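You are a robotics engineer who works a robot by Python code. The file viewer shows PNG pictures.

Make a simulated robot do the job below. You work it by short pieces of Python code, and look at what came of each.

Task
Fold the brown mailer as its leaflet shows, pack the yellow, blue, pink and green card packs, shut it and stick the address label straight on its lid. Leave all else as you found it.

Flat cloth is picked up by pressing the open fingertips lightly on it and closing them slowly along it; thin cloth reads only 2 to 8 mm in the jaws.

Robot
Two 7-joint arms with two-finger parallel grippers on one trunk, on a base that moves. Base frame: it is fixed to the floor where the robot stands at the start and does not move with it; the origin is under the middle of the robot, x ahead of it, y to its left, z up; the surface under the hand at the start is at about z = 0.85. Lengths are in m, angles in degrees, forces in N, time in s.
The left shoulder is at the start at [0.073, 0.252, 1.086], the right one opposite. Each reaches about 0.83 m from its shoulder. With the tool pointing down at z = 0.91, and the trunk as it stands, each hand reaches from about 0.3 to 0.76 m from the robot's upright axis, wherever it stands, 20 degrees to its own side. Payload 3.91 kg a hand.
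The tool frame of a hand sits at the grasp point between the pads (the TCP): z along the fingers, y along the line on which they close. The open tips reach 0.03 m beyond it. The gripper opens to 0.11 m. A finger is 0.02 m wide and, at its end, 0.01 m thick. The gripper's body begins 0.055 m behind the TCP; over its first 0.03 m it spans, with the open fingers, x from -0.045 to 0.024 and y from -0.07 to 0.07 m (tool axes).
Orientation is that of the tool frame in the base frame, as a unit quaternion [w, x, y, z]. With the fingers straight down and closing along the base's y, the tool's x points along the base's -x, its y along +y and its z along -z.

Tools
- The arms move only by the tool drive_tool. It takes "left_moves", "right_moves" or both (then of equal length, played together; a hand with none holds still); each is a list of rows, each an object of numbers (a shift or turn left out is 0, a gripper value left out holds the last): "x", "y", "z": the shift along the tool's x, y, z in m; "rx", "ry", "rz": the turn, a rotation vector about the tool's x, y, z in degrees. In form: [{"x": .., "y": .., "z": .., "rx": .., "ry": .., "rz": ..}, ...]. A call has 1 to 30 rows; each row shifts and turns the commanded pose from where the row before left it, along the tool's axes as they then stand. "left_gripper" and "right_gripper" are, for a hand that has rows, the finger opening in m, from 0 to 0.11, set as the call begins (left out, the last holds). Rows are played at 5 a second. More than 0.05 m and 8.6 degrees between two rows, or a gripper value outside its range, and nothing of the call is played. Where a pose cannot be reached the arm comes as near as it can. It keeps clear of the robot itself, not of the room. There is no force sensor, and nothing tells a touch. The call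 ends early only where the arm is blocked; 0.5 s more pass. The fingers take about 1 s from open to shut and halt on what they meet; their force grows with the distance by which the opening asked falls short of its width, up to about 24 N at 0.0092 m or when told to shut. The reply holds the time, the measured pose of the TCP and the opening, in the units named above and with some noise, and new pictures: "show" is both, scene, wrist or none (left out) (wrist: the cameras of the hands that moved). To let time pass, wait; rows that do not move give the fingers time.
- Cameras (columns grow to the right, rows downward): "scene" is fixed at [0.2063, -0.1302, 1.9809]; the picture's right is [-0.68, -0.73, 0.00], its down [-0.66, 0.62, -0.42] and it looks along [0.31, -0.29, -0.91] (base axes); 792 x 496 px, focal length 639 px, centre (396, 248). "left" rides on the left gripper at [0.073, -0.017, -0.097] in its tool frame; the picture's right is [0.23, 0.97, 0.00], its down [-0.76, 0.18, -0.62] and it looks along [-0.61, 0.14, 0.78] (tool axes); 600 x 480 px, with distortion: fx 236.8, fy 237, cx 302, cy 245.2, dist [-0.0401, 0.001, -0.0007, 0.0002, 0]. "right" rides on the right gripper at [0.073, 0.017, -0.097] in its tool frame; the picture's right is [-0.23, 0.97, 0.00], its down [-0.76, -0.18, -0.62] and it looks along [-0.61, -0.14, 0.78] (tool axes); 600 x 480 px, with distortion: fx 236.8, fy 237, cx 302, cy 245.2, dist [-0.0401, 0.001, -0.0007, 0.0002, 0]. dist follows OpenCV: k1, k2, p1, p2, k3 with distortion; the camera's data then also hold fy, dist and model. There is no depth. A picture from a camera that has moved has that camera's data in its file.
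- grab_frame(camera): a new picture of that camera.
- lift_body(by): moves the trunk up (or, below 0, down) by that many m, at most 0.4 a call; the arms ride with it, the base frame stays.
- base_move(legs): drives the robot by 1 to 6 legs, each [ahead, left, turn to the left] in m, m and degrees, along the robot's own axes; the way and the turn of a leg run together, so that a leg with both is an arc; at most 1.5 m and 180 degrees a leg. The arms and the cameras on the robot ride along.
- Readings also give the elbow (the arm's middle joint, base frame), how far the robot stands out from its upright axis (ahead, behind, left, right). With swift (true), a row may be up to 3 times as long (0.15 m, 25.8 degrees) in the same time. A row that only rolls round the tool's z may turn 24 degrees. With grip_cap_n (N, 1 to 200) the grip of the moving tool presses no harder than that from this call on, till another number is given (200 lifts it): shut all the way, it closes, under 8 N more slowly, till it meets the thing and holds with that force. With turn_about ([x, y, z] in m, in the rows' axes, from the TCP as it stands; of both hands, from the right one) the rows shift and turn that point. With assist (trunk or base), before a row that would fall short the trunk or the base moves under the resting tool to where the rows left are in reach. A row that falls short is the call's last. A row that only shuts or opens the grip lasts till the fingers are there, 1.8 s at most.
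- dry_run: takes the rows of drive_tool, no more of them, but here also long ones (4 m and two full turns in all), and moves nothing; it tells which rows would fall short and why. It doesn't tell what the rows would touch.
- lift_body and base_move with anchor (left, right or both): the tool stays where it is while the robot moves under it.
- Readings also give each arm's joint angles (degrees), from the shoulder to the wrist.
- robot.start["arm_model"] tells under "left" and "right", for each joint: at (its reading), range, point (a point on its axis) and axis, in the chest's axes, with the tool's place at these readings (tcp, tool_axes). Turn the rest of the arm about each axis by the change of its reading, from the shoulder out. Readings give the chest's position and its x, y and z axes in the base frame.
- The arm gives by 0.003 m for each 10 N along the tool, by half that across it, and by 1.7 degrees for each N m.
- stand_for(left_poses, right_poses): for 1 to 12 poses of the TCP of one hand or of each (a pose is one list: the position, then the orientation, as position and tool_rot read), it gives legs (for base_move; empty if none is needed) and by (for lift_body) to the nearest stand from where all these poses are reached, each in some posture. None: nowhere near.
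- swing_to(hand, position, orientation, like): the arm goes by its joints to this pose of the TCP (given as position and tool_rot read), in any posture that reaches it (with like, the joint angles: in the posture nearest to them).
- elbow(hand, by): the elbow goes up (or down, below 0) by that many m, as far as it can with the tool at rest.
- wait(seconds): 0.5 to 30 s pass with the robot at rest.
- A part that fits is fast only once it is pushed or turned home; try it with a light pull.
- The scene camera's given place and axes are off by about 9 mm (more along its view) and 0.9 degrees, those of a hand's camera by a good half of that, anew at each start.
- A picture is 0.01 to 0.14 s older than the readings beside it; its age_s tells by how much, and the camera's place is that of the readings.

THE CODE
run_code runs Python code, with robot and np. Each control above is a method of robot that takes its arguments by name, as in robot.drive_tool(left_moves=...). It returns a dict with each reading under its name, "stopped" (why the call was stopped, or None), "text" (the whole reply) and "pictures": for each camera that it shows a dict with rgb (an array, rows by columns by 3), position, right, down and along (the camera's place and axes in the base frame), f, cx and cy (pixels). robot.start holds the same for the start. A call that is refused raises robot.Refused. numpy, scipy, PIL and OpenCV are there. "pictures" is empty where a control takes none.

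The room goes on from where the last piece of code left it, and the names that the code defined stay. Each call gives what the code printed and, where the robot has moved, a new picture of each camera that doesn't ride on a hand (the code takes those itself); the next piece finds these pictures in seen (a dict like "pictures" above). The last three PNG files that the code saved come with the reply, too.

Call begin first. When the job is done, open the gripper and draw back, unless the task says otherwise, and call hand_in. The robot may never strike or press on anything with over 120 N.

Request:
begin()

```text
The code runs in /workdir/runs/start0.
time: 0.0
left_position: [0.4259, 0.0801, 1.0609]
left_tool_rot: [0.0, -0.001, 1.0, 0.0]
left_width: 0.1102
left_joint angles: [123.5, 22.5, -63.5, 108.1, -78.2, 115.2, -91.1]
left_elbow: [0.3932, 0.3558, 1.1149]
right_position: [0.3931, -0.3075, 1.1049]
right_tool_rot: [0.0, 0.0, 1.0, 0.0]
right_width: 0.1099
right_joint angles: [17.1, 129.2, 34.6, 117.3, 130.8, -85.7, 42.6]
right_elbow: [0.1509, -0.4998, 1.2961]
trunk travel left (down, up): [-0.35, 0.164]
robot x, y, heading: [-0.0009, 0.0021, -0.1]
stands out: [0.479, 0.306, 0.425, 0.58]
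chest position: [0.0558, -0.0005, 1.0963]
chest axes: [[0.8595, 0.0, -0.5112], [0.0, 1.0, 0.0], [0.5112, 0.0, 0.8595]]
at 0 s; pictures: scene
```

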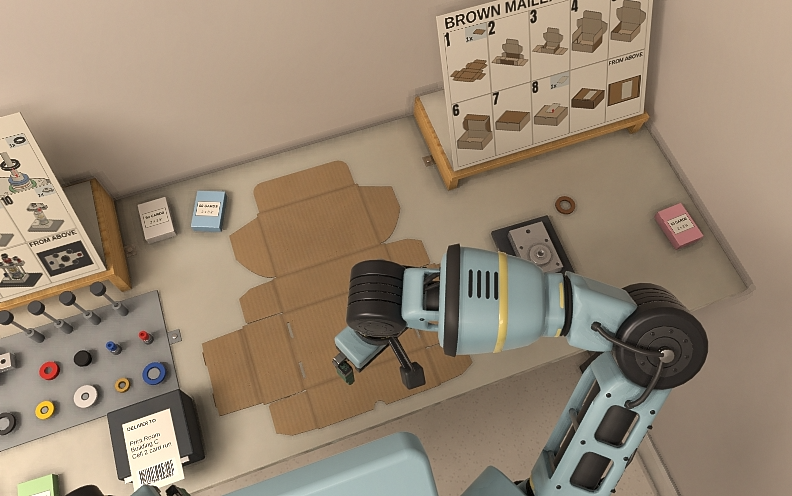

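```python
import numpy as np, cv2, json
from PIL import Image
s=robot.start
print({k:v for k,v in s.items() if k not in('pictures','text')})
for c in ['scene','left','right']:
    r=robot.grab_frame(camera=c)
    p=r['pictures'][c]
    print({k:v for k,v in p.items() if k!='rgb'})
    im=Image.fromarray(p['rgb'])
    im=im.resize((im.width*2,im.height*2),Image.LANCZOS)
    im.save(c+'.png')
```

```text
{'stopped': None, 'time': 0.0, 'left_position': [0.4259, 0.0801, 1.0609], 'left_tool_rot': [0.0, -0.001, 1.0, 0.0], 'left_width': 0.1102, 'left_joint angles': [123.5, 22.5, -63.5, 108.1, -78.2, 115.2, -91.1], 'left_elbow': [0.3932, 0.3558, 1.1149], 'right_position': [0.3931, -0.3075, 1.1049], 'right_tool_rot': [0.0, 0.0, 1.0, 0.0], 'right_width': 0.1099, 'right_joint angles': [17.1, 129.2, 34.6, 117.3, 130.8, -85.7, 42.6], 'right_elbow': [0.1509, -0.4998, 1.2961], 'trunk travel left (down, up)': [-0.35, 0.164], 'robot x, y, heading': [-0.0009, 0.0021, -0.1], 'stands out': [0.479, 0.306, 0.425, 0.58], 'chest position': [0.0558, -0.0005, 1.0963], 'chest axes': [[0.8595, 0.0, -0.5112], [0.0, 1.0, 0.0], [0.5112, 0.0, 0.8595]], 'arm_model': {'left': {'at': [123.52, 22.5, -63.51, 108.14, -78.16, 115.16, -91.13], 'range': [[-66.0, 170.0], [-23.0, 147.0], [-147.0, 147.0], [2.0, 144.0], [-164.0, 164.0], [-115.0, 115.0], [-172.0, 172.0]], 'point': [[0.02, 0.182, 0.0], [0.02, 0.252, 0.0], [0.0969, 0.2902, 0.0509], [0.2775, 0.3545, 0.1866], [0.2799, 0.2688, 0.2432], [0.2376, 0.0797, 0.3214], [0.2658, 0.0797, 0.2741]], 'axis': [[0.0, -1.0, 0.0], [-0.5522, 0.0, 0.8337], [-0.7702, -0.3826, -0.5102], [0.6365, -0.4121, -0.6519], [0.2025, 0.9049, -0.3743], [0.859, 0.0194, 0.5117], [-0.5118, 0.0, 0.8591]], 'slides': [False, False, False, False, False, False, False], 'tcp': [0.3349, 0.0797,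 0.1581], 'tool_axes': [[-0.8591, 0.0003, -0.5118], [0.0003, 1.0, 0.0002], [0.5118, 0.0, -0.8591]]}, 'right': {'at': [17.08, 129.18, 34.62, 117.32, 130.85, -85.7, 42.6], 'range': [[-66.0, 170.0], [-23.0, 147.0], [-147.0, 147.0], [2.0, 144.0], [-164.0, 164.0], [-115.0, 115.0], [-172.0, 172.0]], 'point': [[0.02, -0.182, 0.0], [0.02, -0.252, 0.0], [0.0015, -0.3294, 0.0603], [-0.022, -0.4992, 0.2208], [0.0479, -0.4486, 0.2767], [0.1876, -0.3077, 0.3418], [0.2158, -0.3077, 0.2946]], 'axis': [[0.0, -1.0, 0.0], [-0.9559, 0.0, -0.2937], [-0.1855, -0.7752, 0.6039], [-0.7305, 0.5198, 0.4429], [0.6691, 0.6747, 0.3117], [0.5813, -0.7364, 0.3462], [0.512, 0.0003, -0.859]], 'slides': [False, False, False, False, False, False, False], 'tcp': [0.2849, -0.3076, 0.1786], 'tool_axes': [[-0.859, 0.0004, -0.512], [0.0002, 1.0, 0.0005], [0.512, 0.0003, -0.859]]}}}
{'position': array([ 0.2063, -0.1302,  1.9809]), 'right': array([-0.6822, -0.7312,  0.    ]), 'down': array([-0.6631,  0.6187, -0.4213]), 'along': array([ 0.308 , -0.2874, -0.9069]), 'f': 639.0, 'cx': 396.0, 'cy': 248.0, 'age_s': 0.09}
{'position': array([0.3514, 0.0642, 1.1574]), 'right': array([-0.2268,  0.9739, -0.0014]), 'down': array([0.7608, 0.1781, 0.6241]), 'along': array([ 0.608 ,  0.1405, -0.7814]), 'f': 236.8, 'cx': 302.0, 'cy': 245.2, 'fy': 237.0, 'dist': array([-0.0401,  0.001 , -0.0007,  0.0002,  0.    ]), 'model': 'radial', 'age_s': 0.039}
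{'position': array([ 0.3181, -0.2909,  1.2005]), 'right': array([0.2275, 0.9737, 0.0015]), 'down': array([ 0.7607, -0.1787,  0.624 ]), 'along': array([ 0.6079, -0.1408, -0.7814]), 'f': 236.8, 'cx': 302.0, 'cy': 245.2, 'fy': 237.0, 'dist': array([-0.0401,  0.001 , -0.0007,  0.0002,  0.    ]), 'model': 'radial', 'age_s': 0.03}
at 0 s; pictures: scene.png, left.png, right.png
```

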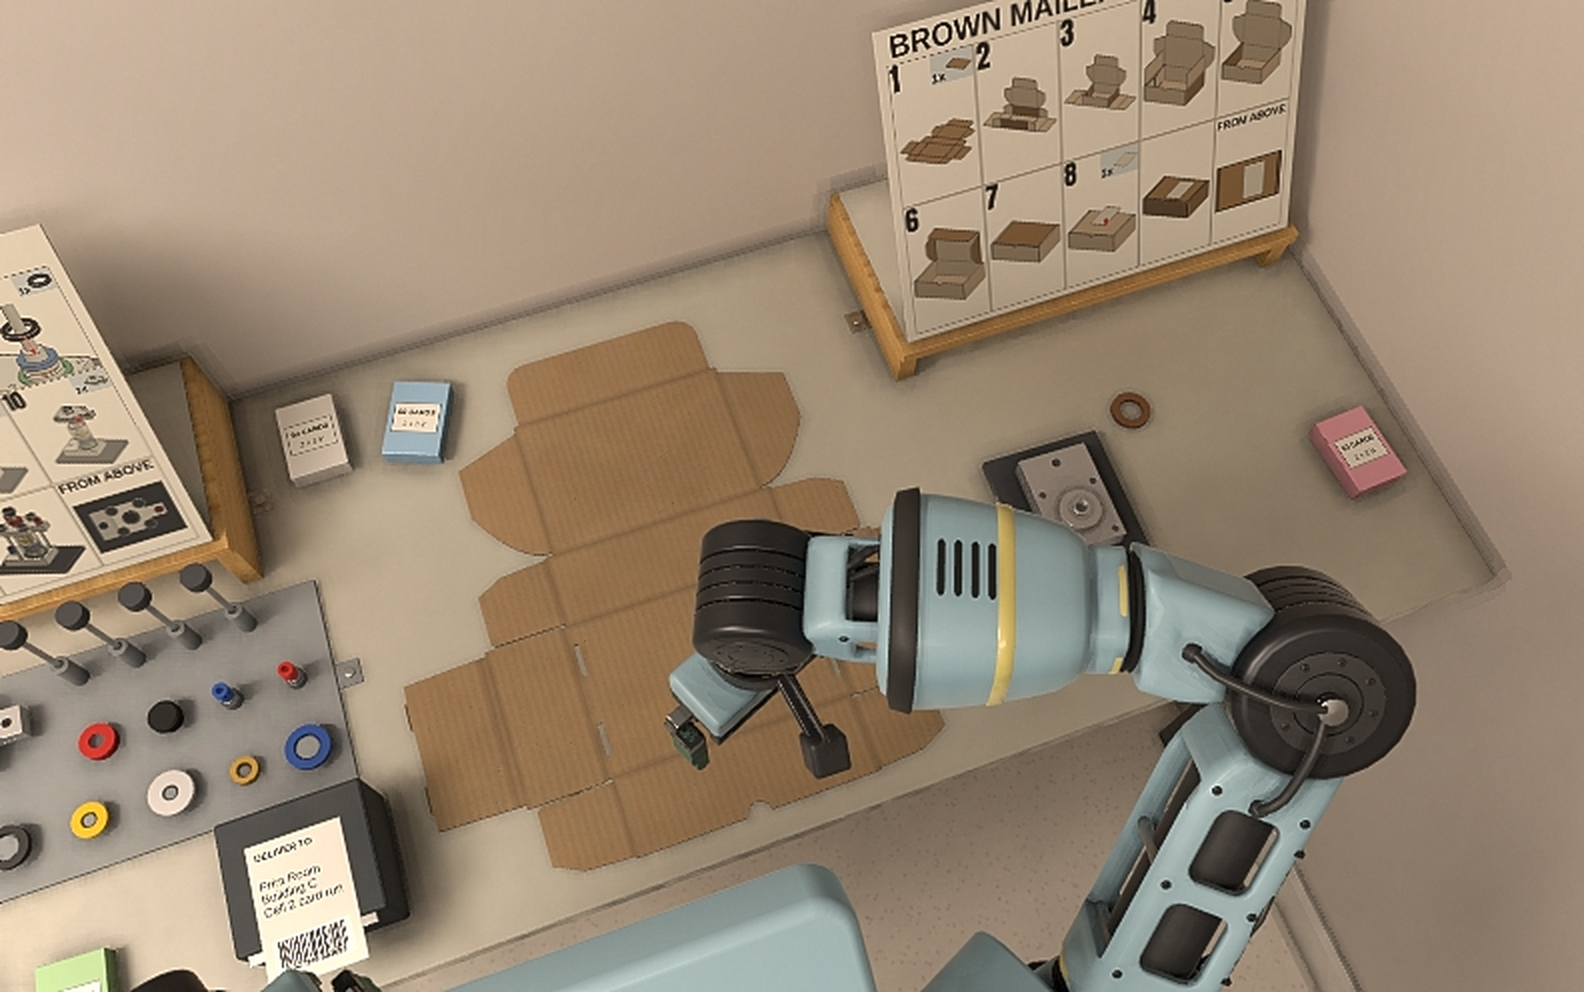

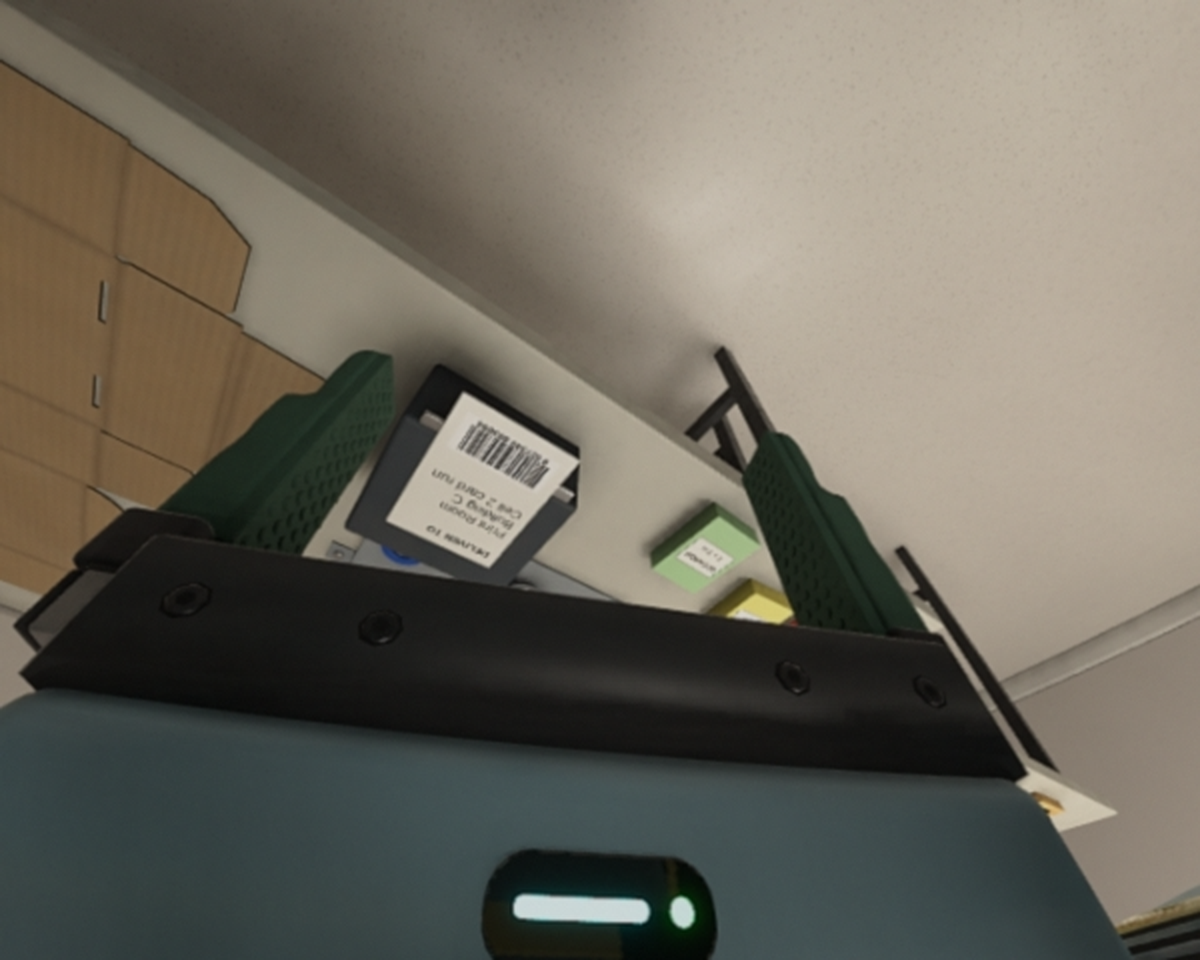

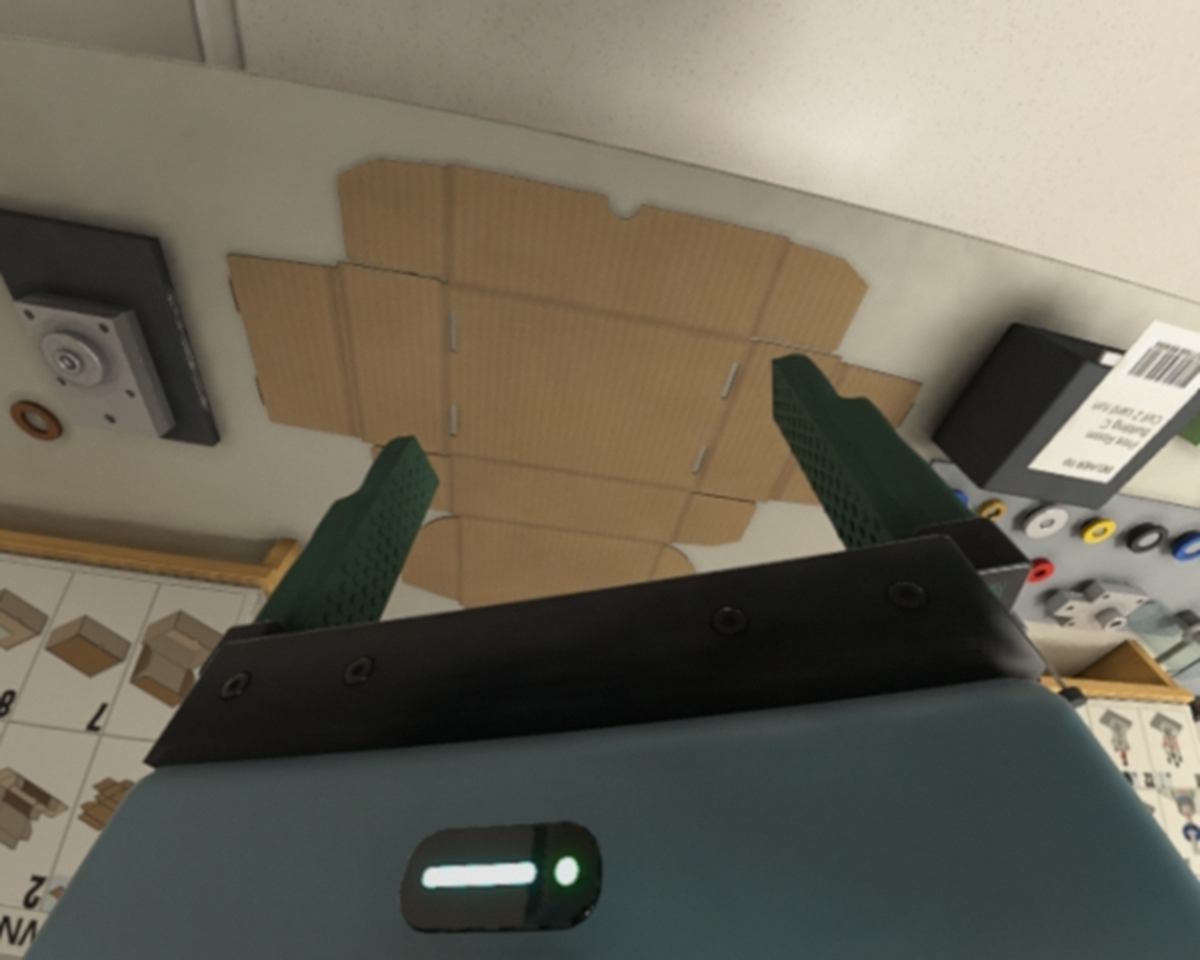

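```python
from scipy.spatial.transform import Rotation as Rot, Slerp
def q2R(q): return Rot.from_quat([q[1],q[2],q[3],q[0]]).as_matrix()
def R2q(R):
    x,y,z,w=Rot.from_matrix(R).as_quat(); return [float(w),float(x),float(y),float(z)]
def camR(p):
    R=np.array([p['right'],p['down'],p['along']],float)
    u,s_,vt=np.linalg.svd(R); return u@vt
def proj(p,P):
    P=np.asarray(P,float); c=(P-np.array(p['position']))@camR(p).T
    z=np.where(c[...,2]>1e-4,c[...,2],np.nan)
    x=c[...,0]/z;y=c[...,1]/z
    if 'dist' in p:
        k1,k2,p1,p2,k3=p['dist'];r2=x*x+y*y
        r2=np.where(r2<8,r2,np.nan)
        k=1+k1*r2+k2*r2*r2+k3*r2**3
        x,y=x*k+2*p1*x*y+p2*(r2+2*x*x),y*k+p1*(r2+2*y*y)+2*p2*x*y
    return np.stack([p['f']*x+p['cx'],p.get('fy',p['f'])*y+p['cy']],-1)
def ray(p,u,v):
    K=np.array([[p['f'],0,p['cx']],[0,p.get('fy',p['f']),p['cy']],[0,0,1.]])
    d=np.array(p.get('dist',np.zeros(5)),float)
    x,y=cv2.undistortPointsIter(np.array([[[u,v]]],float),K,d,None,None,(3,50,1e-9))[0,0]
    r=np.array([x,y,1])@camR(p); return r/np.linalg.norm(r)
def unproj(p,u,v,z=0.85):
    r=ray(p,u,v);o=np.array(p['position']);return o+r*(z-o[2])/r[2]
def crop(p,box,k=4,name='crop.png',rot=0):
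    im=Image.fromarray(p['rgb']).crop(box);im=im.resize((int(im.width*k),int(im.height*k)),Image.LANCZOS)
    if rot: im=im.rotate(rot,expand=True)
    im.save(name)
sc0=robot.grab_frame(camera='scene')['pictures']['scene']
crop(sc0,(425,0,665,180),6,'leaf.png')
for n,(u,v) in dict(fe1=(200,485),fe2=(575,355),be1=(118,200),be2=(412,116),cornerR=(752,288),
   tuck1=(258,214),tuck2=(358,185),fl=(319,426),bl=(305,390)).items(): print(n,unproj(sc0,u,v).round(3))
```

```text
fe1 [0.495 0.047 0.85 ]
fe2 [ 0.213 -0.58   0.85 ]
be1 [ 1.052 -0.151  0.85 ]
be2 [ 0.797 -0.728  0.85 ]
cornerR [ 0.069 -0.925  0.85 ]
tuck1 [ 0.834 -0.338  0.85 ]
tuck2 [ 0.747 -0.529  0.85 ]
fl [ 0.433 -0.16   0.85 ]
bl [ 0.498 -0.182  0.85 ]
at 0 s; pictures: leaf.png
```

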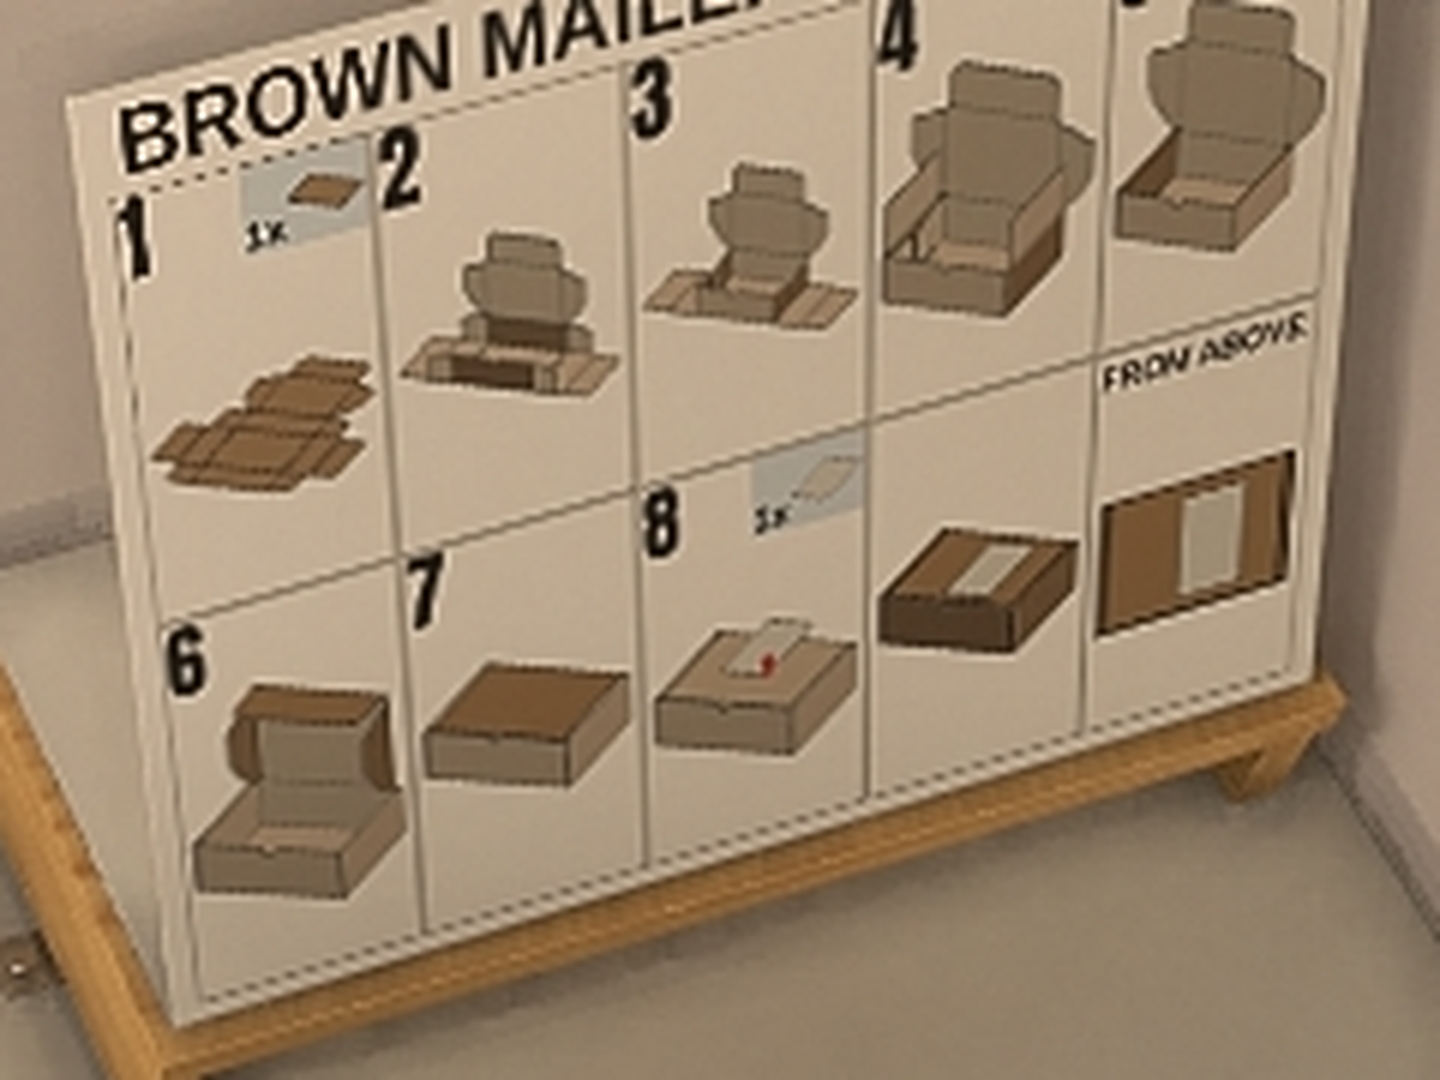

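```python
TH=np.radians(-24.0)
def Rz(a): c,s_=np.cos(a),np.sin(a); return np.array([[c,-s_,0],[s_,c,0],[0,0,1.]])
RT=Rz(TH)   # table frame -> base frame; X into table, Y to left
def T2B(P): return np.asarray(P,float)@RT.T
def B2T(P): return np.asarray(P,float)@RT
def ortho(p,xr,yr,z=0.85,res=0.001,name='ortho.png',grid=0.05,RT_=None,O=np.zeros(3)):
    R_=RT if RT_ is None else RT_
    X=np.arange(xr[1],xr[0],-res);Y=np.arange(yr[1],yr[0],-res)
    XX,YY=np.meshgrid(X,Y,indexing='ij')
    P=np.stack([XX,YY,np.full_like(XX,z)],-1)@R_.T+O
    uv=np.nan_to_num(proj(p,P),nan=-10).astype(np.float32)
    im=cv2.remap(np.ascontiguousarray(p['rgb']),uv[...,0],uv[...,1],cv2.INTER_CUBIC)
    if grid:
        ov=im.copy()
        for x in np.arange(np.ceil(xr[0]/grid)*grid,xr[1],grid):
            r=int(round((xr[1]-x)/res));cv2.line(ov,(0,r),(im.shape[1],r),(0,255,255),1)
        for y in np.arange(np.ceil(yr[0]/grid)*grid,yr[1],grid):
            c=int(round((yr[1]-y)/res));cv2.line(ov,(c,0),(c,im.shape[0]),(0,255,255),1)
        im=cv2.addWeighted(ov,0.25,im,0.75,0)
        for x in np.arange(np.ceil(xr[0]/grid)*grid,xr[1],grid):
            r=int(round((xr[1]-x)/res));cv2.putText(im,'%.2f'%x,(2,r-2),0,0.45,(255,0,0),1,cv2.LINE_AA)
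        for y in np.arange(np.ceil(yr[0]/grid)*grid,yr[1],grid):
            c=int(round((yr[1]-y)/res));cv2.putText(im,'%.2f'%y,(c-18,12),0,0.4,(255,0,0),1,cv2.LINE_AA)
    if name: Image.fromarray(im).save(name)
    return im
ortho(sc0,(0.35,1.1),(-0.9,0.6),name='o1.png');
r0=robot.grab_frame(camera='right')['pictures']['right']
ortho(r0,(0.38,0.98),(-0.5,0.25),res=0.0006,name='o2.png');
```

```text
at 0 s; pictures: o1.png, o2.png
```

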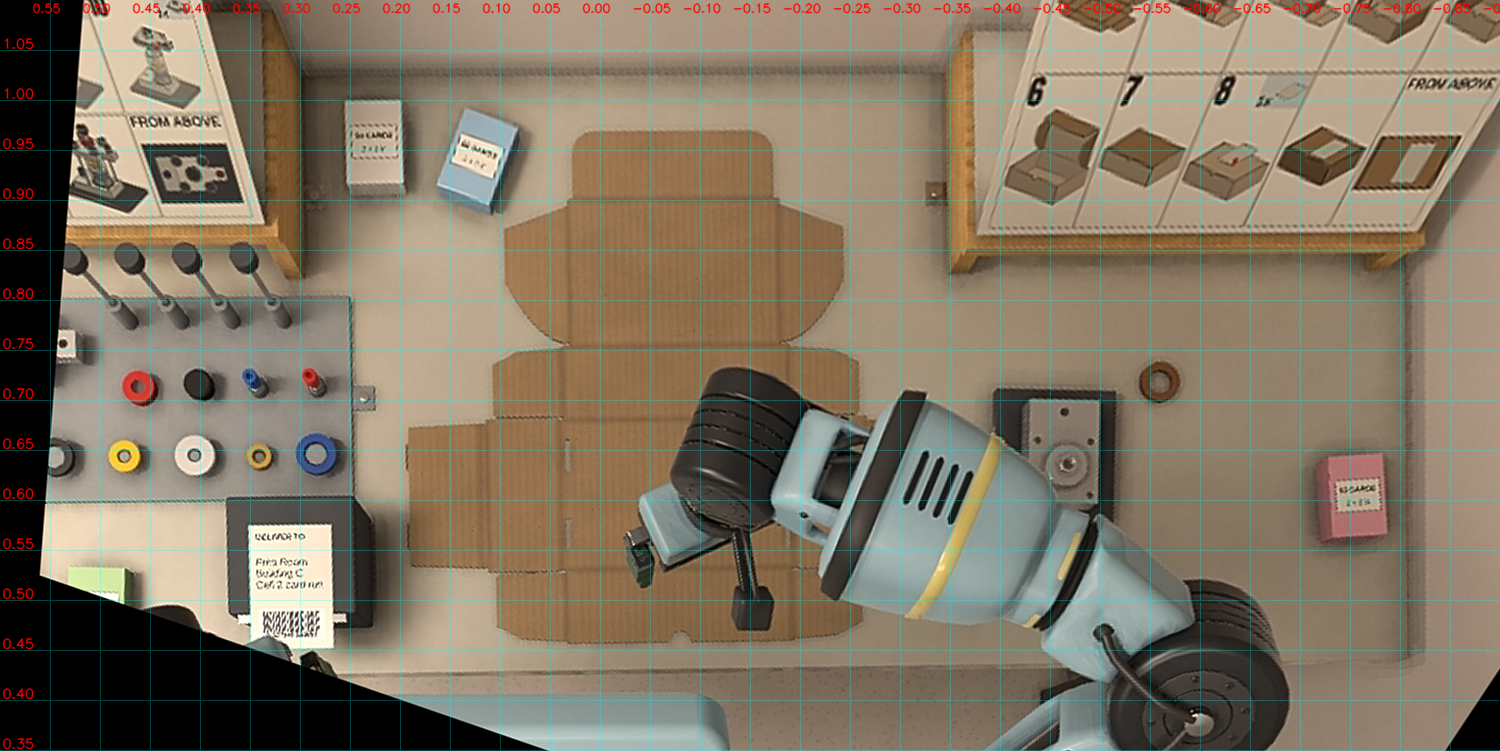

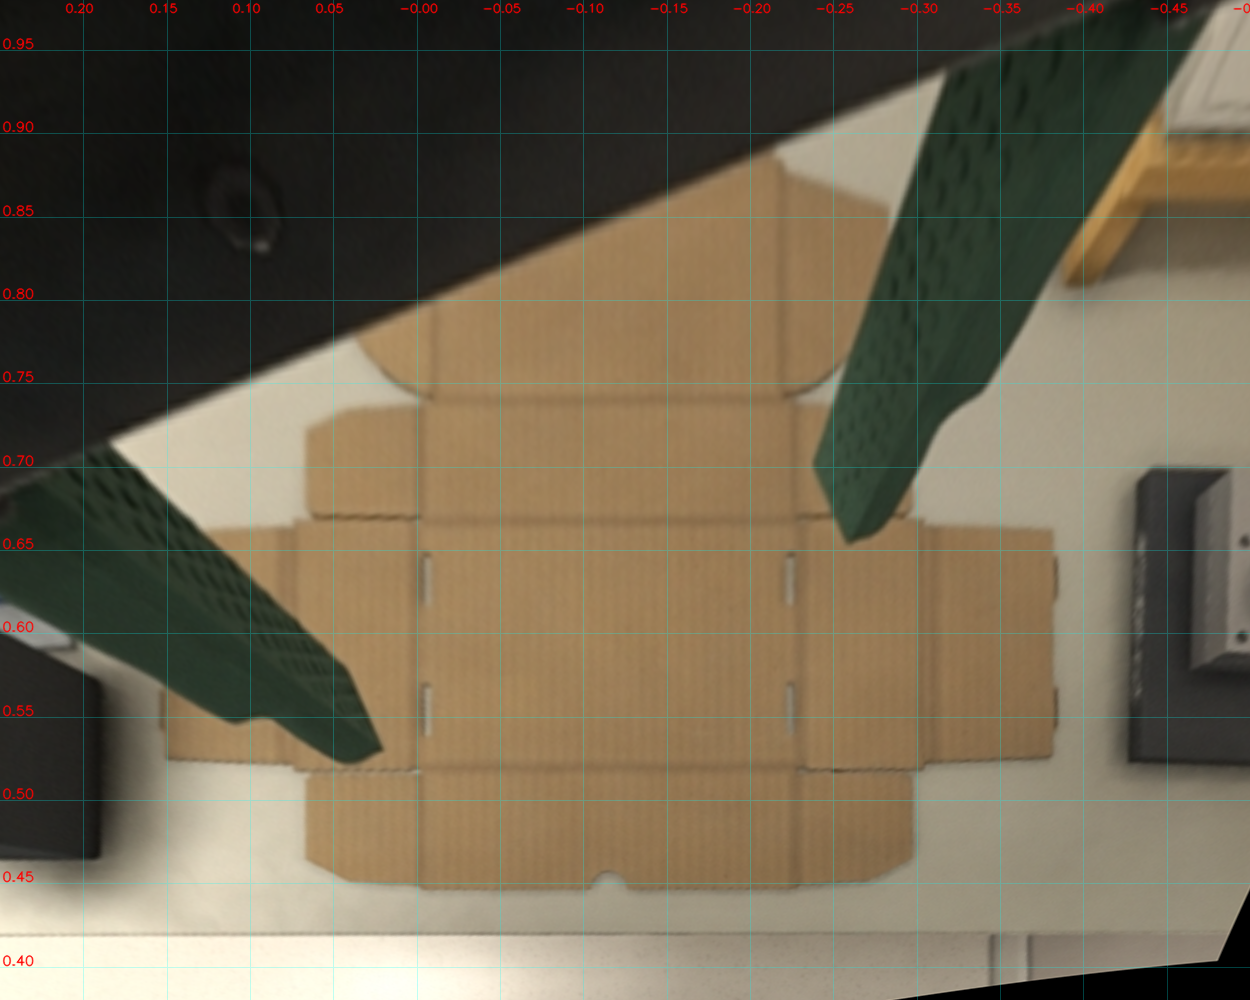

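```python
r=robot.base_move(legs=[[0,0,-24.0],[0.0,-0.115,0]])
print(r['text'])
```

```text
time: 3.0
left_position: [0.3755, -0.2017, 1.0608]
left_tool_rot: [0.0, 0.208, 0.978, 0.001]
left_width: 0.1102
left_joint angles: [123.5, 22.5, -63.5, 108.1, -78.2, 115.2, -91.1]
left_elbow: [0.4533, 0.0635, 1.1172]
right_position: [0.1894, -0.5418, 1.1035]
right_tool_rot: [0.0, 0.207, 0.978, 0.0]
right_width: 0.1099
right_joint angles: [17.1, 129.2, 34.6, 117.3, 130.9, -85.7, 42.6]
right_elbow: [-0.1113, -0.6202, 1.2949]
trunk travel left (down, up): [-0.35, 0.164]
robot x, y, heading: [-0.0463, -0.1016, -23.9]
stands out: [0.479, 0.306, 0.426, 0.579]
chest position: [0.0053, -0.1249, 1.0974]
chest axes: [[0.7858, -0.3481, -0.5112], [0.4045, 0.9145, -0.0009], [0.4678, -0.206, 0.8595]]
at 3 s; pictures: scene
```

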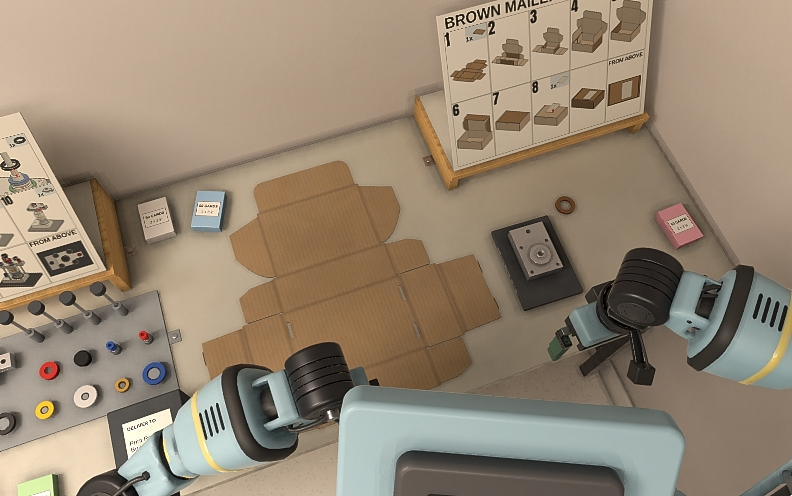

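```python
ST={}; CMD={}; LOG=[]
def upd(r):
    ST.update({k:v for k,v in r.items() if k not in('pictures','text')}); return r
def meas(h):
    return B2T(ST[h+'_position']), RT.T@q2R(ST[h+'_tool_rot'])
def sync(h=None):
    for hh in ([h] if h else ['left','right']): CMD[hh]=meas(hh)
upd(r); sync()
def ori(z,y=None,x=None):
    z=np.array(z,float);z/=np.linalg.norm(z)
    if y is not None:
        y=np.array(y,float);y=y-z*(y@z);y/=np.linalg.norm(y);x=np.cross(y,z)
    else:
        x=np.array(x,float);x=x-z*(x@z);x/=np.linalg.norm(x);y=np.cross(z,x)
    return np.stack([x,y,z],1)
def RX(a): return Rot.from_euler('x',a,degrees=True).as_matrix()
def RY(a): return Rot.from_euler('y',a,degrees=True).as_matrix()
def RZ(a): return Rot.from_euler('z',a,degrees=True).as_matrix()
DOWN=ori([0,0,-1],[0,1,0])
def row_between(a,b):
    d=a[1].T@(b[0]-a[0]); rv=Rot.from_matrix(a[1].T@b[1]).as_rotvec(degrees=True)
    return dict(x=float(d[0]),y=float(d[1]),z=float(d[2]),rx=float(rv[0]),ry=float(rv[1]),rz=float(rv[2]))
def nsteps(a,b,step,astep):
    ang=np.degrees(Rot.from_matrix(a[1].T@b[1]).magnitude())
    return max(1,int(np.ceil(max(np.linalg.norm(b[0]-a[0])/step,ang/astep)-1e-9)))
def interp(a,b,n):
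    rv=Rot.from_matrix(a[1].T@b[1]).as_rotvec()
    return [(a[0]+(b[0]-a[0])*t, a[1]@Rot.from_rotvec(rv*t).as_matrix()) for t in np.arange(1,n+1)/n]
def norm_wps(h,w,start=None):
    if w is None: return None
    if isinstance(w,tuple): w=[w]
    out=[];cur=start or CMD[h]
    for p,R in w:
        cur=(cur[0] if p is None else np.array(p,float), cur[1] if R is None else np.array(R,float)); out.append(cur)
    return out
def plan(L,R,step,astep):
    W={h:norm_wps(h,w) for h,w in (('left',L),('right',R)) if w is not None}
    n=max(len(w) for w in W.values())
    for h in W: W[h]=W[h]+[W[h][-1]]*(n-len(W[h]))
    P={h:[CMD[h]] for h in W}
    for i in range(n):
        k=max(nsteps(P[h][-1],W[h][i],step,astep) for h in W)
        for h in W: P[h]+=interp(P[h][-1],W[h][i],k)
    return P
def perr(h):
    m=meas(h);c=CMD[h]
    return (m[0]-c[0]), np.degrees(Rot.from_matrix(m[1]@c[1].T).as_rotvec())
def status():
    for h in ('left','right'):
        e=perr(h)
        print(h,'pos',meas(h)[0].round(4),'err mm',(e[0]*1000).round(1),'deg',e[1].round(1),'w',ST[h+'_width'],'q',ST[h+'_joint angles'],'elb',B2T(ST[h+'_elbow']).round(2))
class Stop(Exception): pass
def go(L=None,R=None,gl=None,gr=None,step=0.035,astep=7.5,quiet=False,hard=True,**kw):
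    if L is None and gl is not None: L=(None,None)
    if R is None and gr is not None: R=(None,None)
    P=plan(L,R,step,astep); n=len(next(iter(P.values())))-1
    i=0
    while i<n:
        j=min(n,i+30); a=dict(kw)
        for h in P: a[h+'_moves']=[row_between(P[h][k],P[h][k+1]) for k in range(i,j)]
        if gl is not None: a['left_gripper']=float(gl)
        if gr is not None: a['right_gripper']=float(gr)
        r=upd(robot.drive_tool(**a))
        for h in P: CMD[h]=P[h][j]
        if r['stopped']:
            print('STOPPED:',r['stopped']); print(r['text']); status(); 
            for h in P: sync(h)
            if hard: raise Stop(r['stopped'])
            return r
        i=j
    if not quiet: status()
    return r
def dry(L=None,R=None,step=0.2,astep=30):
    P=plan(L,R,step,astep)
    a={h+'_moves':[row_between(P[h][k],P[h][k+1]) for k in range(len(P[h])-1)] for h in P}
    r=robot.dry_run(**a); return r['text']
FR=[]
def snap(c):
    r=robot.grab_frame(camera=c); p=r['pictures'][c]
    if 'left_position' in r: upd(r)
    p=dict(p); p['cam']=c
    if c!='scene': p['tool']=meas(c)
    FR.append(p); p['id']=len(FR)-1
    return p
def show(p,name=None,k=2,rot=0,box=None):
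    crop(p,box or (0,0,p['rgb'].shape[1],p['rgb'].shape[0]),k,name or p['cam']+'.png',rot)
status()
r=robot.grab_frame(camera='left'); print(r['text'], r.keys())
print(dry(R=([0.6,-0.5,1.05],DOWN)))
print(dry(L=([0.8,0.05,0.9],DOWN)))
print(dry(L=([0.6,0.05,0.9],ori([0,-1,-0.5],[1,0,0]))))
```

```text
left pos [ 0.4251 -0.0315  1.0608] err mm [0. 0. 0.] deg [0. 0. 0.] w 0.1102 q [123.5, 22.5, -63.5, 108.1, -78.2, 115.2, -91.1] elb [0.39 0.24 1.12]
right pos [ 0.3934 -0.4179  1.1035] err mm [0. 0. 0.] deg [0. 0. 0.] w 0.1099 q [17.1, 129.2, 34.6, 117.3, 130.9, -85.7, 42.6] elb [ 0.15 -0.61  1.29]
taken dict_keys(['stopped', 'text', 'taken', 'pictures'])
every row is in reach
left hand would fall short: row 3 (row 3: the arm is stretched; short by 0.105 m and 0.0 degrees; no clear posture reaches the last pose from here; it does with the base 0.2 m ahead and 0.0 to the left; with assist the robot looks for a place from which the rows are in reach)
left hand would fall short: row 3, 4 (row 3: joint 7 at its end (1 is at the shoulder); short by 0.037 m and 15.0 degrees; another posture of the arm reaches the last pose; with assist the robot looks for a place from which the rows are in reach)
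at 3 s; pictures: scene
```

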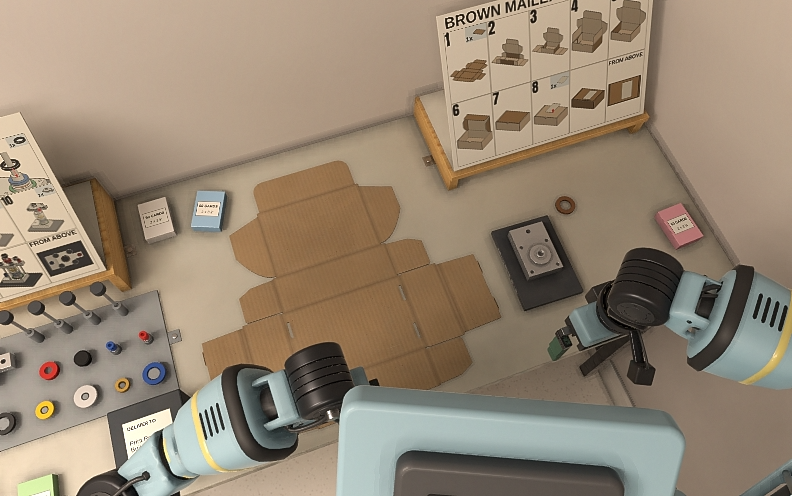

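```python
AM=robot.start['arm_model']
def _rod(a,t):
    K=np.array([[0,-a[2],a[1]],[a[2],0,-a[0]],[-a[1],a[0],0]]);return np.eye(3)+np.sin(t)*K+(1-np.cos(t))*K@K
MD={}
for h in AM:
    m=AM[h];ax=np.array(m['axis']);ax/=np.linalg.norm(ax,axis=1)[:,None]
    MD[h]=dict(at=np.array(m['at']),ax=ax,pt=np.array(m['point']),tcp=np.array(m['tcp']),R=np.array(m['tool_axes']).T,rng=np.array(m['range']))
def chestT():
    return B2T(ST['chest position']), RT.T@np.array(ST['chest axes']).T
def fk(h,q,ch=None):
    m=MD[h];c,C=ch or chestT();R=C.copy();t=c.copy();pts=[];axs=[]
    for i in range(7):
        pts.append(R@m['pt'][i]+t);axs.append(R@m['ax'][i])
        Ri=_rod(m['ax'][i],np.radians(q[i]-m['at'][i]))
        t=t+R@(m['pt'][i]-Ri@m['pt'][i]);R=R@Ri
    return R@m['tcp']+t,R@m['R'],np.array(pts),np.array(axs)
def ik(h,p,R,q0,ch=None,it=60):
    q=np.array(q0,float);rng=MD[h]['rng']
    for _ in range(it):
        pp,RR,pts,axs=fk(h,q,ch)
        e=np.r_[p-pp,0.3*Rot.from_matrix(R@RR.T).as_rotvec()]
        if np.linalg.norm(e)<3e-4: return q,0.
        J=np.vstack([np.cross(axs,pp-pts).T,0.3*axs.T])
        for _k in range(2):
            dq=J.T@np.linalg.solve(J@J.T+2e-4*np.eye(6),e)
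            bad=((q<=rng[:,0]+1.01)&(dq<0))|((q>=rng[:,1]-1.01)&(dq>0))
            if not bad.any(): break
            J[:,bad]=0
        dq=np.degrees(dq);dq*=min(1,20/max(1e-9,np.abs(dq).max()))
        q=np.clip(q+dq,rng[:,0]+1,rng[:,1]-1)
    return q,np.linalg.norm(e)
def iks(h,p,R,n=40,ch=None,pr=6,seed=0):
    rs=np.random.RandomState(seed);rng=MD[h]['rng'];out=[]
    for k in range(n):
        q0=ST[h+'_joint angles'] if k==0 else rs.uniform(rng[:,0],rng[:,1])
        q,e=ik(h,np.array(p,float),R,q0,ch)
        if e==0:
            mg=np.minimum(q-rng[:,0],rng[:,1]-q).min(); out.append((mg,q,fk(h,q,ch)[2][3]))
    out.sort(key=lambda a:-a[0])
    for mg,q,el in out[:pr]: print('margin %.0f'%mg,q.round(0),'elbow',el.round(2))
    if not out and pr: print('none')
    return out
for h in MD:
    p,R,pts,_=fk(h,ST[h+'_joint angles']);print(p,meas(h)[0],R.round(2),pts.round(3))
print('L down');iks('left',[0.6,0.0,0.89],DOWN,pr=12)
print('R down');iks('right',[0.6,-0.23,0.89],DOWN,pr=12)
print('R leaf');iks('right',[0.7,-0.55,1.1],ori([1,0,-0.1],[0,1,0]));
print(dry(R=([0.7,-0.55,1.12],ori([1,0,-0.1],[0,1,0]))))
```

```text
[ 0.42435386 -0.03123899  1.06197377] [ 0.4250751  -0.03153251  1.0608    ] [[-1. -0.  0.]
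 [-0.  1. -0.]
 [-0. -0. -1.]] [[ 0.072  0.07   1.087]
 [ 0.072  0.14   1.087]
 [ 0.164  0.179  1.091]
 [ 0.389  0.243  1.115]
 [ 0.42   0.158  1.163]
 [ 0.424 -0.031  1.252]
 [ 0.424 -0.031  1.197]]
[ 0.39250332 -0.41865446  1.10566022] [ 0.39339542 -0.41792301  1.1035    ] [[-1. -0.  0.]
 [-0.  1. -0.]
 [-0. -0. -1.]] [[ 0.073 -0.294  1.087]
 [ 0.073 -0.364  1.087]
 [ 0.089 -0.441  1.149]
 [ 0.151 -0.611  1.299]
 [ 0.239 -0.56   1.311]
 [ 0.392 -0.419  1.296]
 [ 0.392 -0.419  1.241]]
L down
margin 22 [ 117.   20.  -85.   74.  -95.   93. -126.] elbow [0.39 0.23 1.07]
margin 21 [ 115.   20.  -82.   75.  -97.   94. -127.] elbow [0.39 0.23 1.06]
margin 15 [ 110.   19.  -73.   74. -104.  100. -128.] elbow [0.39 0.22 1.03]
margin 13 [ 108.   19.  -70.   74. -106.  102. -128.] elbow [0.39 0.22 1.03]
margin 9 [ 104.   17.  -63.   74.   68. -106.   50.] elbow [0.39 0.21 1.01]
margin 8 [ 147.    8. -139.   74.  -47.   60. -138.] elbow [0.38 0.17 1.21]
margin 7 [ 103.   16.  -60.   74.   65. -108.   50.] elbow [0.39 0.21 1.  ]
margin 6 [ 101.   16.  -58.   74. -116.  109. -131.] elbow [0.39 0.21 0.99]
margin 6 [ 101.   15.  -58.   75. -117.  109. -131.] elbow [0.39 0.2  0.99]
margin 2 [  98.   13.  -51.   74. -123.  113. -133.] elbow [0.38 0.19 0.98]
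R down
margin 22 [ 117.   22.  -85.   75.  -95.   93. -127.] elbow [ 0.39 -0.46  1.07]
margin 21 [ 115.   22.  -82.   75.  -96.   94. -127.] elbow [ 0.39 -0.46  1.06]
margin 13 [ 108.   20.  -69.   75. -106.  102. -128.] elbow [ 0.39 -0.45  1.02]
margin 9 [ 103.   18.  -62.   75.   68. -106.   50.] elbow [ 0.39 -0.44  1.  ]
margin 8 [ 147.   10. -139.   75.  -47.   60. -138.] elbow [ 0.38 -0.4   1.22]
margin 7 [ 102.   17.  -60.   75.   66. -108.   50.] elbow [ 0.39 -0.44  1.  ]
margin 6 [ 101.   17.  -58.   75. -116.  109. -131.] elbow [ 0.39 -0.43  0.99]
margin 6 [ 101.   17.  -57.   75. -116.  109. -131.] elbow [ 0.39 -0.43  0.99]
margin 2 [  97.   14.  -51.   75. -123.  113. -134.] elbow [ 0.38 -0.42  0.97]
R leaf
margin 49 [121.  68. -85.  95.  22. -29.  69.] elbow [ 0.22 -0.66  1.09]
margin 49 [ 75.  27.   6.  95.  30. -57.  -4.] elbow [ 0.3  -0.52  0.9 ]
margin 49 [ 82.  56. -29.  95.  33. -40.  33.] elbow [ 0.24 -0.63  0.99]
margin 49 [111.  68. -72.  95.  25. -31.  61.] elbow [ 0.23 -0.66  1.07]
margin 49 [ 74.  30.   4.  95.  31. -56.  -1.] elbow [ 0.29 -0.53  0.9 ]
margin 49 [ 74.  31.   2.  95.  31. -55.   1.] elbow [ 0.29 -0.54  0.9 ]
every row is in reach
at 3 s; pictures: scene
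```

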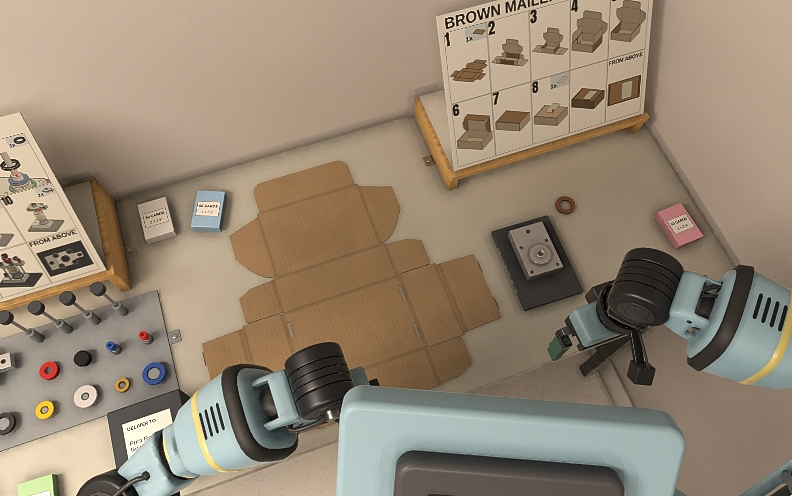

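```python
Rl=RY(-55)@DOWN
print(Rl.round(2))
go(R=([0.72,-0.56,1.12],Rl))
p=snap('right'); show(p,rot=180,k=2.5)
```

```text
[[-0.57  0.    0.82]
 [ 0.    1.    0.  ]
 [-0.82  0.   -0.57]]
left pos [ 0.4253 -0.0328  1.0617] err mm [ 0.2 -1.2  0.9] deg [0. 0. 0.] w 0.1102 q [123.5, 22.5, -63.5, 108.1, -78.2, 115.2, -91.1] elb [0.39 0.24 1.12]
right pos [ 0.7201 -0.5618  1.119 ] err mm [ 0.1 -1.8 -1. ] deg [-0.2 -0.1 -0.1] w 0.1099 q [-14.5, 131.8, 39.7, 74.2, 102.0, -32.7, 22.8] elb [ 0.26 -0.6   1.24]
at 6 s; pictures: scene, right.png
```

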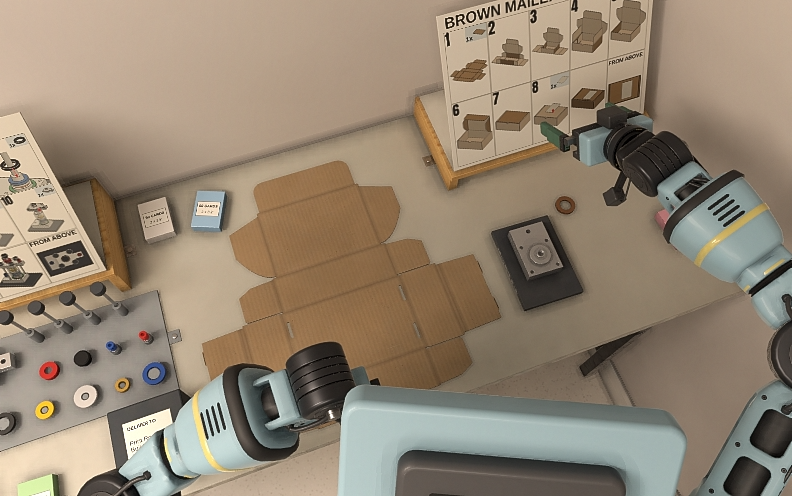

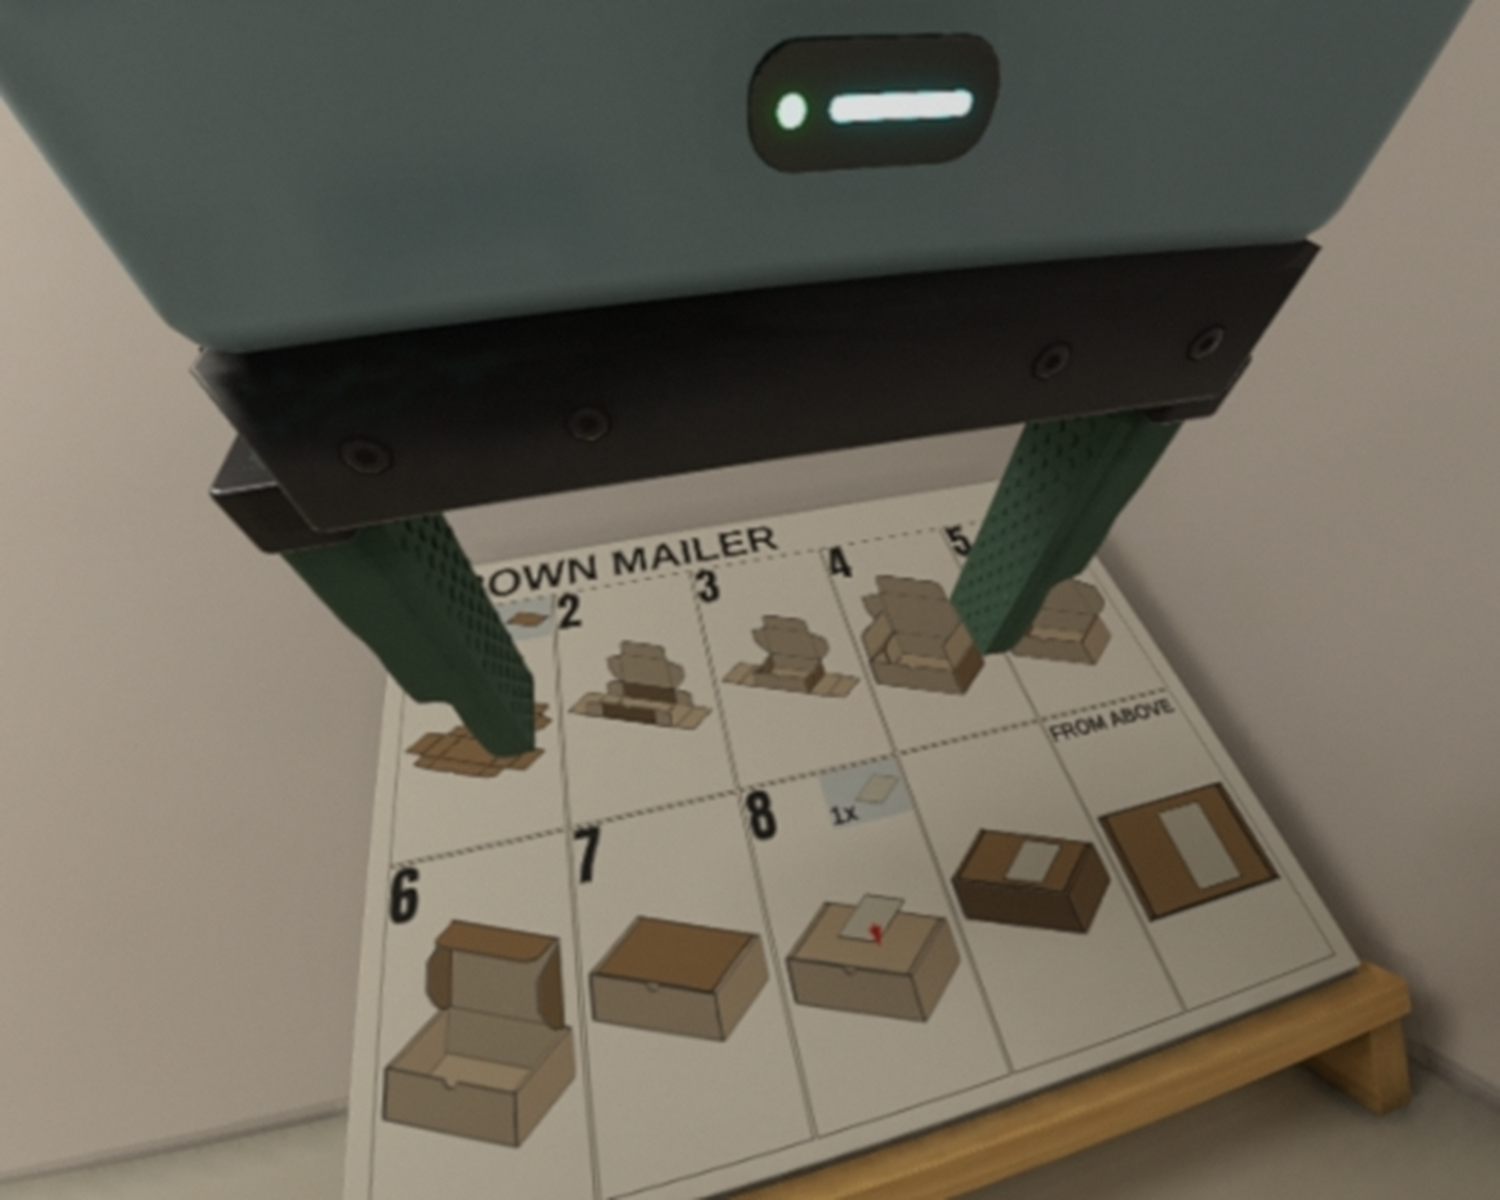

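```python
go(L=([0.45,0.2,1.12],DOWN),R=([0.55,-0.35,1.1],DOWN))
CAL=[]
def still(h):
    upd(robot.wait(seconds=0.5)); return snap(h)
for pos,R in [([0.62,-0.2,1.08],DOWN),([0.62,-0.12,1.0],RY(-15)@DOWN),([0.66,-0.15,1.05],RZ(45)@RY(-15)@DOWN),([0.6,-0.25,0.98],RZ(80)@RY(-20)@DOWN)]:
    print(dry(R=(pos,R)))
    go(R=(pos,R)); CAL.append(still('right'))
def mosaic(ps,name='mos.png',cols=2,k=1.3):
    ims=[cv2.resize(p['rgb'] if isinstance(p,dict) else p,None,fx=k,fy=k,interpolation=cv2.INTER_CUBIC) for p in ps]
    H=max(i.shape[0] for i in ims);W=max(i.shape[1] for i in ims)
    rows=(len(ims)+cols-1)//cols;M=np.zeros((rows*H,cols*W,3),np.uint8)
    for n,i in enumerate(ims): M[n//cols*H:n//cols*H+i.shape[0],n%cols*W:n%cols*W+i.shape[1]]=i
    Image.fromarray(M).save(name)
mosaic(CAL)
```

```text
left pos [0.4481 0.1968 1.1212] err mm [-1.9 -3.2  1.2] deg [ 0.  0. -0.] w 0.1102 q [146.6, 56.7, -83.7, 104.1, -67.9, 112.9, -127.3] elb [0.26 0.4  1.18]
right pos [ 0.551  -0.3512  1.0991] err mm [ 1.  -1.2 -0.9] deg [-0.2 -0.   0.1] w 0.1099 q [-18.5, 145.7, 61.2, 83.1, 122.6, -91.5, 40.6] elb [ 0.3  -0.53  1.26]
right hand would fall short: row 1 (row 1: joint 2 at its end (1 is at the shoulder); short by 0.135 m and 0.0 degrees; another posture of the arm reaches the last pose; with assist the robot looks for a place from which the rows are in reach)
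left pos [0.448  0.1963 1.122 ] err mm [-2.  -3.7  2. ] deg [ 0.  -0.1 -0. ] w 0.1102 q [146.9, 56.6, -83.6, 104.0, -67.8, 113.1, -127.2] elb [0.26 0.4  1.18]
right pos [ 0.564  -0.3207  1.0952] err mm [ -56.  -120.7   15.2] deg [-0.   0.1 -0. ] w 0.1099 q [-38.3, 146.8, 91.9, 79.3, 105.1, -106.2, 48.7] elb [ 0.35 -0.52  1.19]
right hand would fall short: row 1 (row 1: joint 2 at its end (1 is at the shoulder); short by 0.068 m and 9.0 degrees; another posture of the arm reaches the last pose; with assist the robot looks for a place from which the rows are in reach)
left pos [0.448  0.1963 1.122 ] err mm [-2.  -3.7  2. ] deg [ 0.1  0.  -0. ] w 0.1102 q [146.4, 56.7, -83.8, 104.3, -68.1, 112.7, -127.2] elb [0.26 0.4  1.18]
right pos [ 0.5631 -0.2846  1.0561] err mm [ -56.9 -164.6   56.1] deg [ 0.2  7.3 -0.6] w 0.1099 q [-39.6, 146.6, 87.9, 89.7, 100.2, -94.6, 57.3] elb [ 0.35 -0.52  1.19]
right hand would fall short: row 2 (row 2: joint 2 at its end (1 is at the shoulder); short by 0.017 m and 11.0 degrees; another posture of the arm reaches the last pose; with assist the robot looks for a place from which the rows are in reach)
left pos [0.4478 0.1965 1.122 ] err mm [-2.2 -3.5  2. ] deg [ 0.  -0.1 -0. ] w 0.1102 q [146.9, 56.6, -83.5, 104.0, -67.8, 113.1, -127.2] elb [0.26 0.4  1.18]
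right pos [ 0.5982 -0.3082  1.0895] err mm [ -61.8 -158.2   39.5] deg [ -0.2   7.3 -11.3] w 0.1099 q [-37.8, 146.7, 88.8, 75.8, 107.6, -94.5, 11.6] elb [ 0.35 -0.52  1.19]
every row is in reach
left pos [0.4491 0.1949 1.1216] err mm [-0.9 -5.1  1.6] deg [ 0.1  0.  -0. ] w 0.1102 q [146.9, 56.6, -83.5, 104.0, -67.8, 113.1, -127.2] elb [0.26 0.4  1.18]
right pos [ 0.5105 -0.3939  1.0283] err mm [ -89.5 -143.9   48.3] deg [ -0.    7.4 -11.2] w 0.1099 q [-44.6, 121.4, 91.6, 99.1, 113.9, -89.3, -24.3] elb [ 0.27 -0.63  1.14]
at 15 s; pictures: scene, mos.png
```

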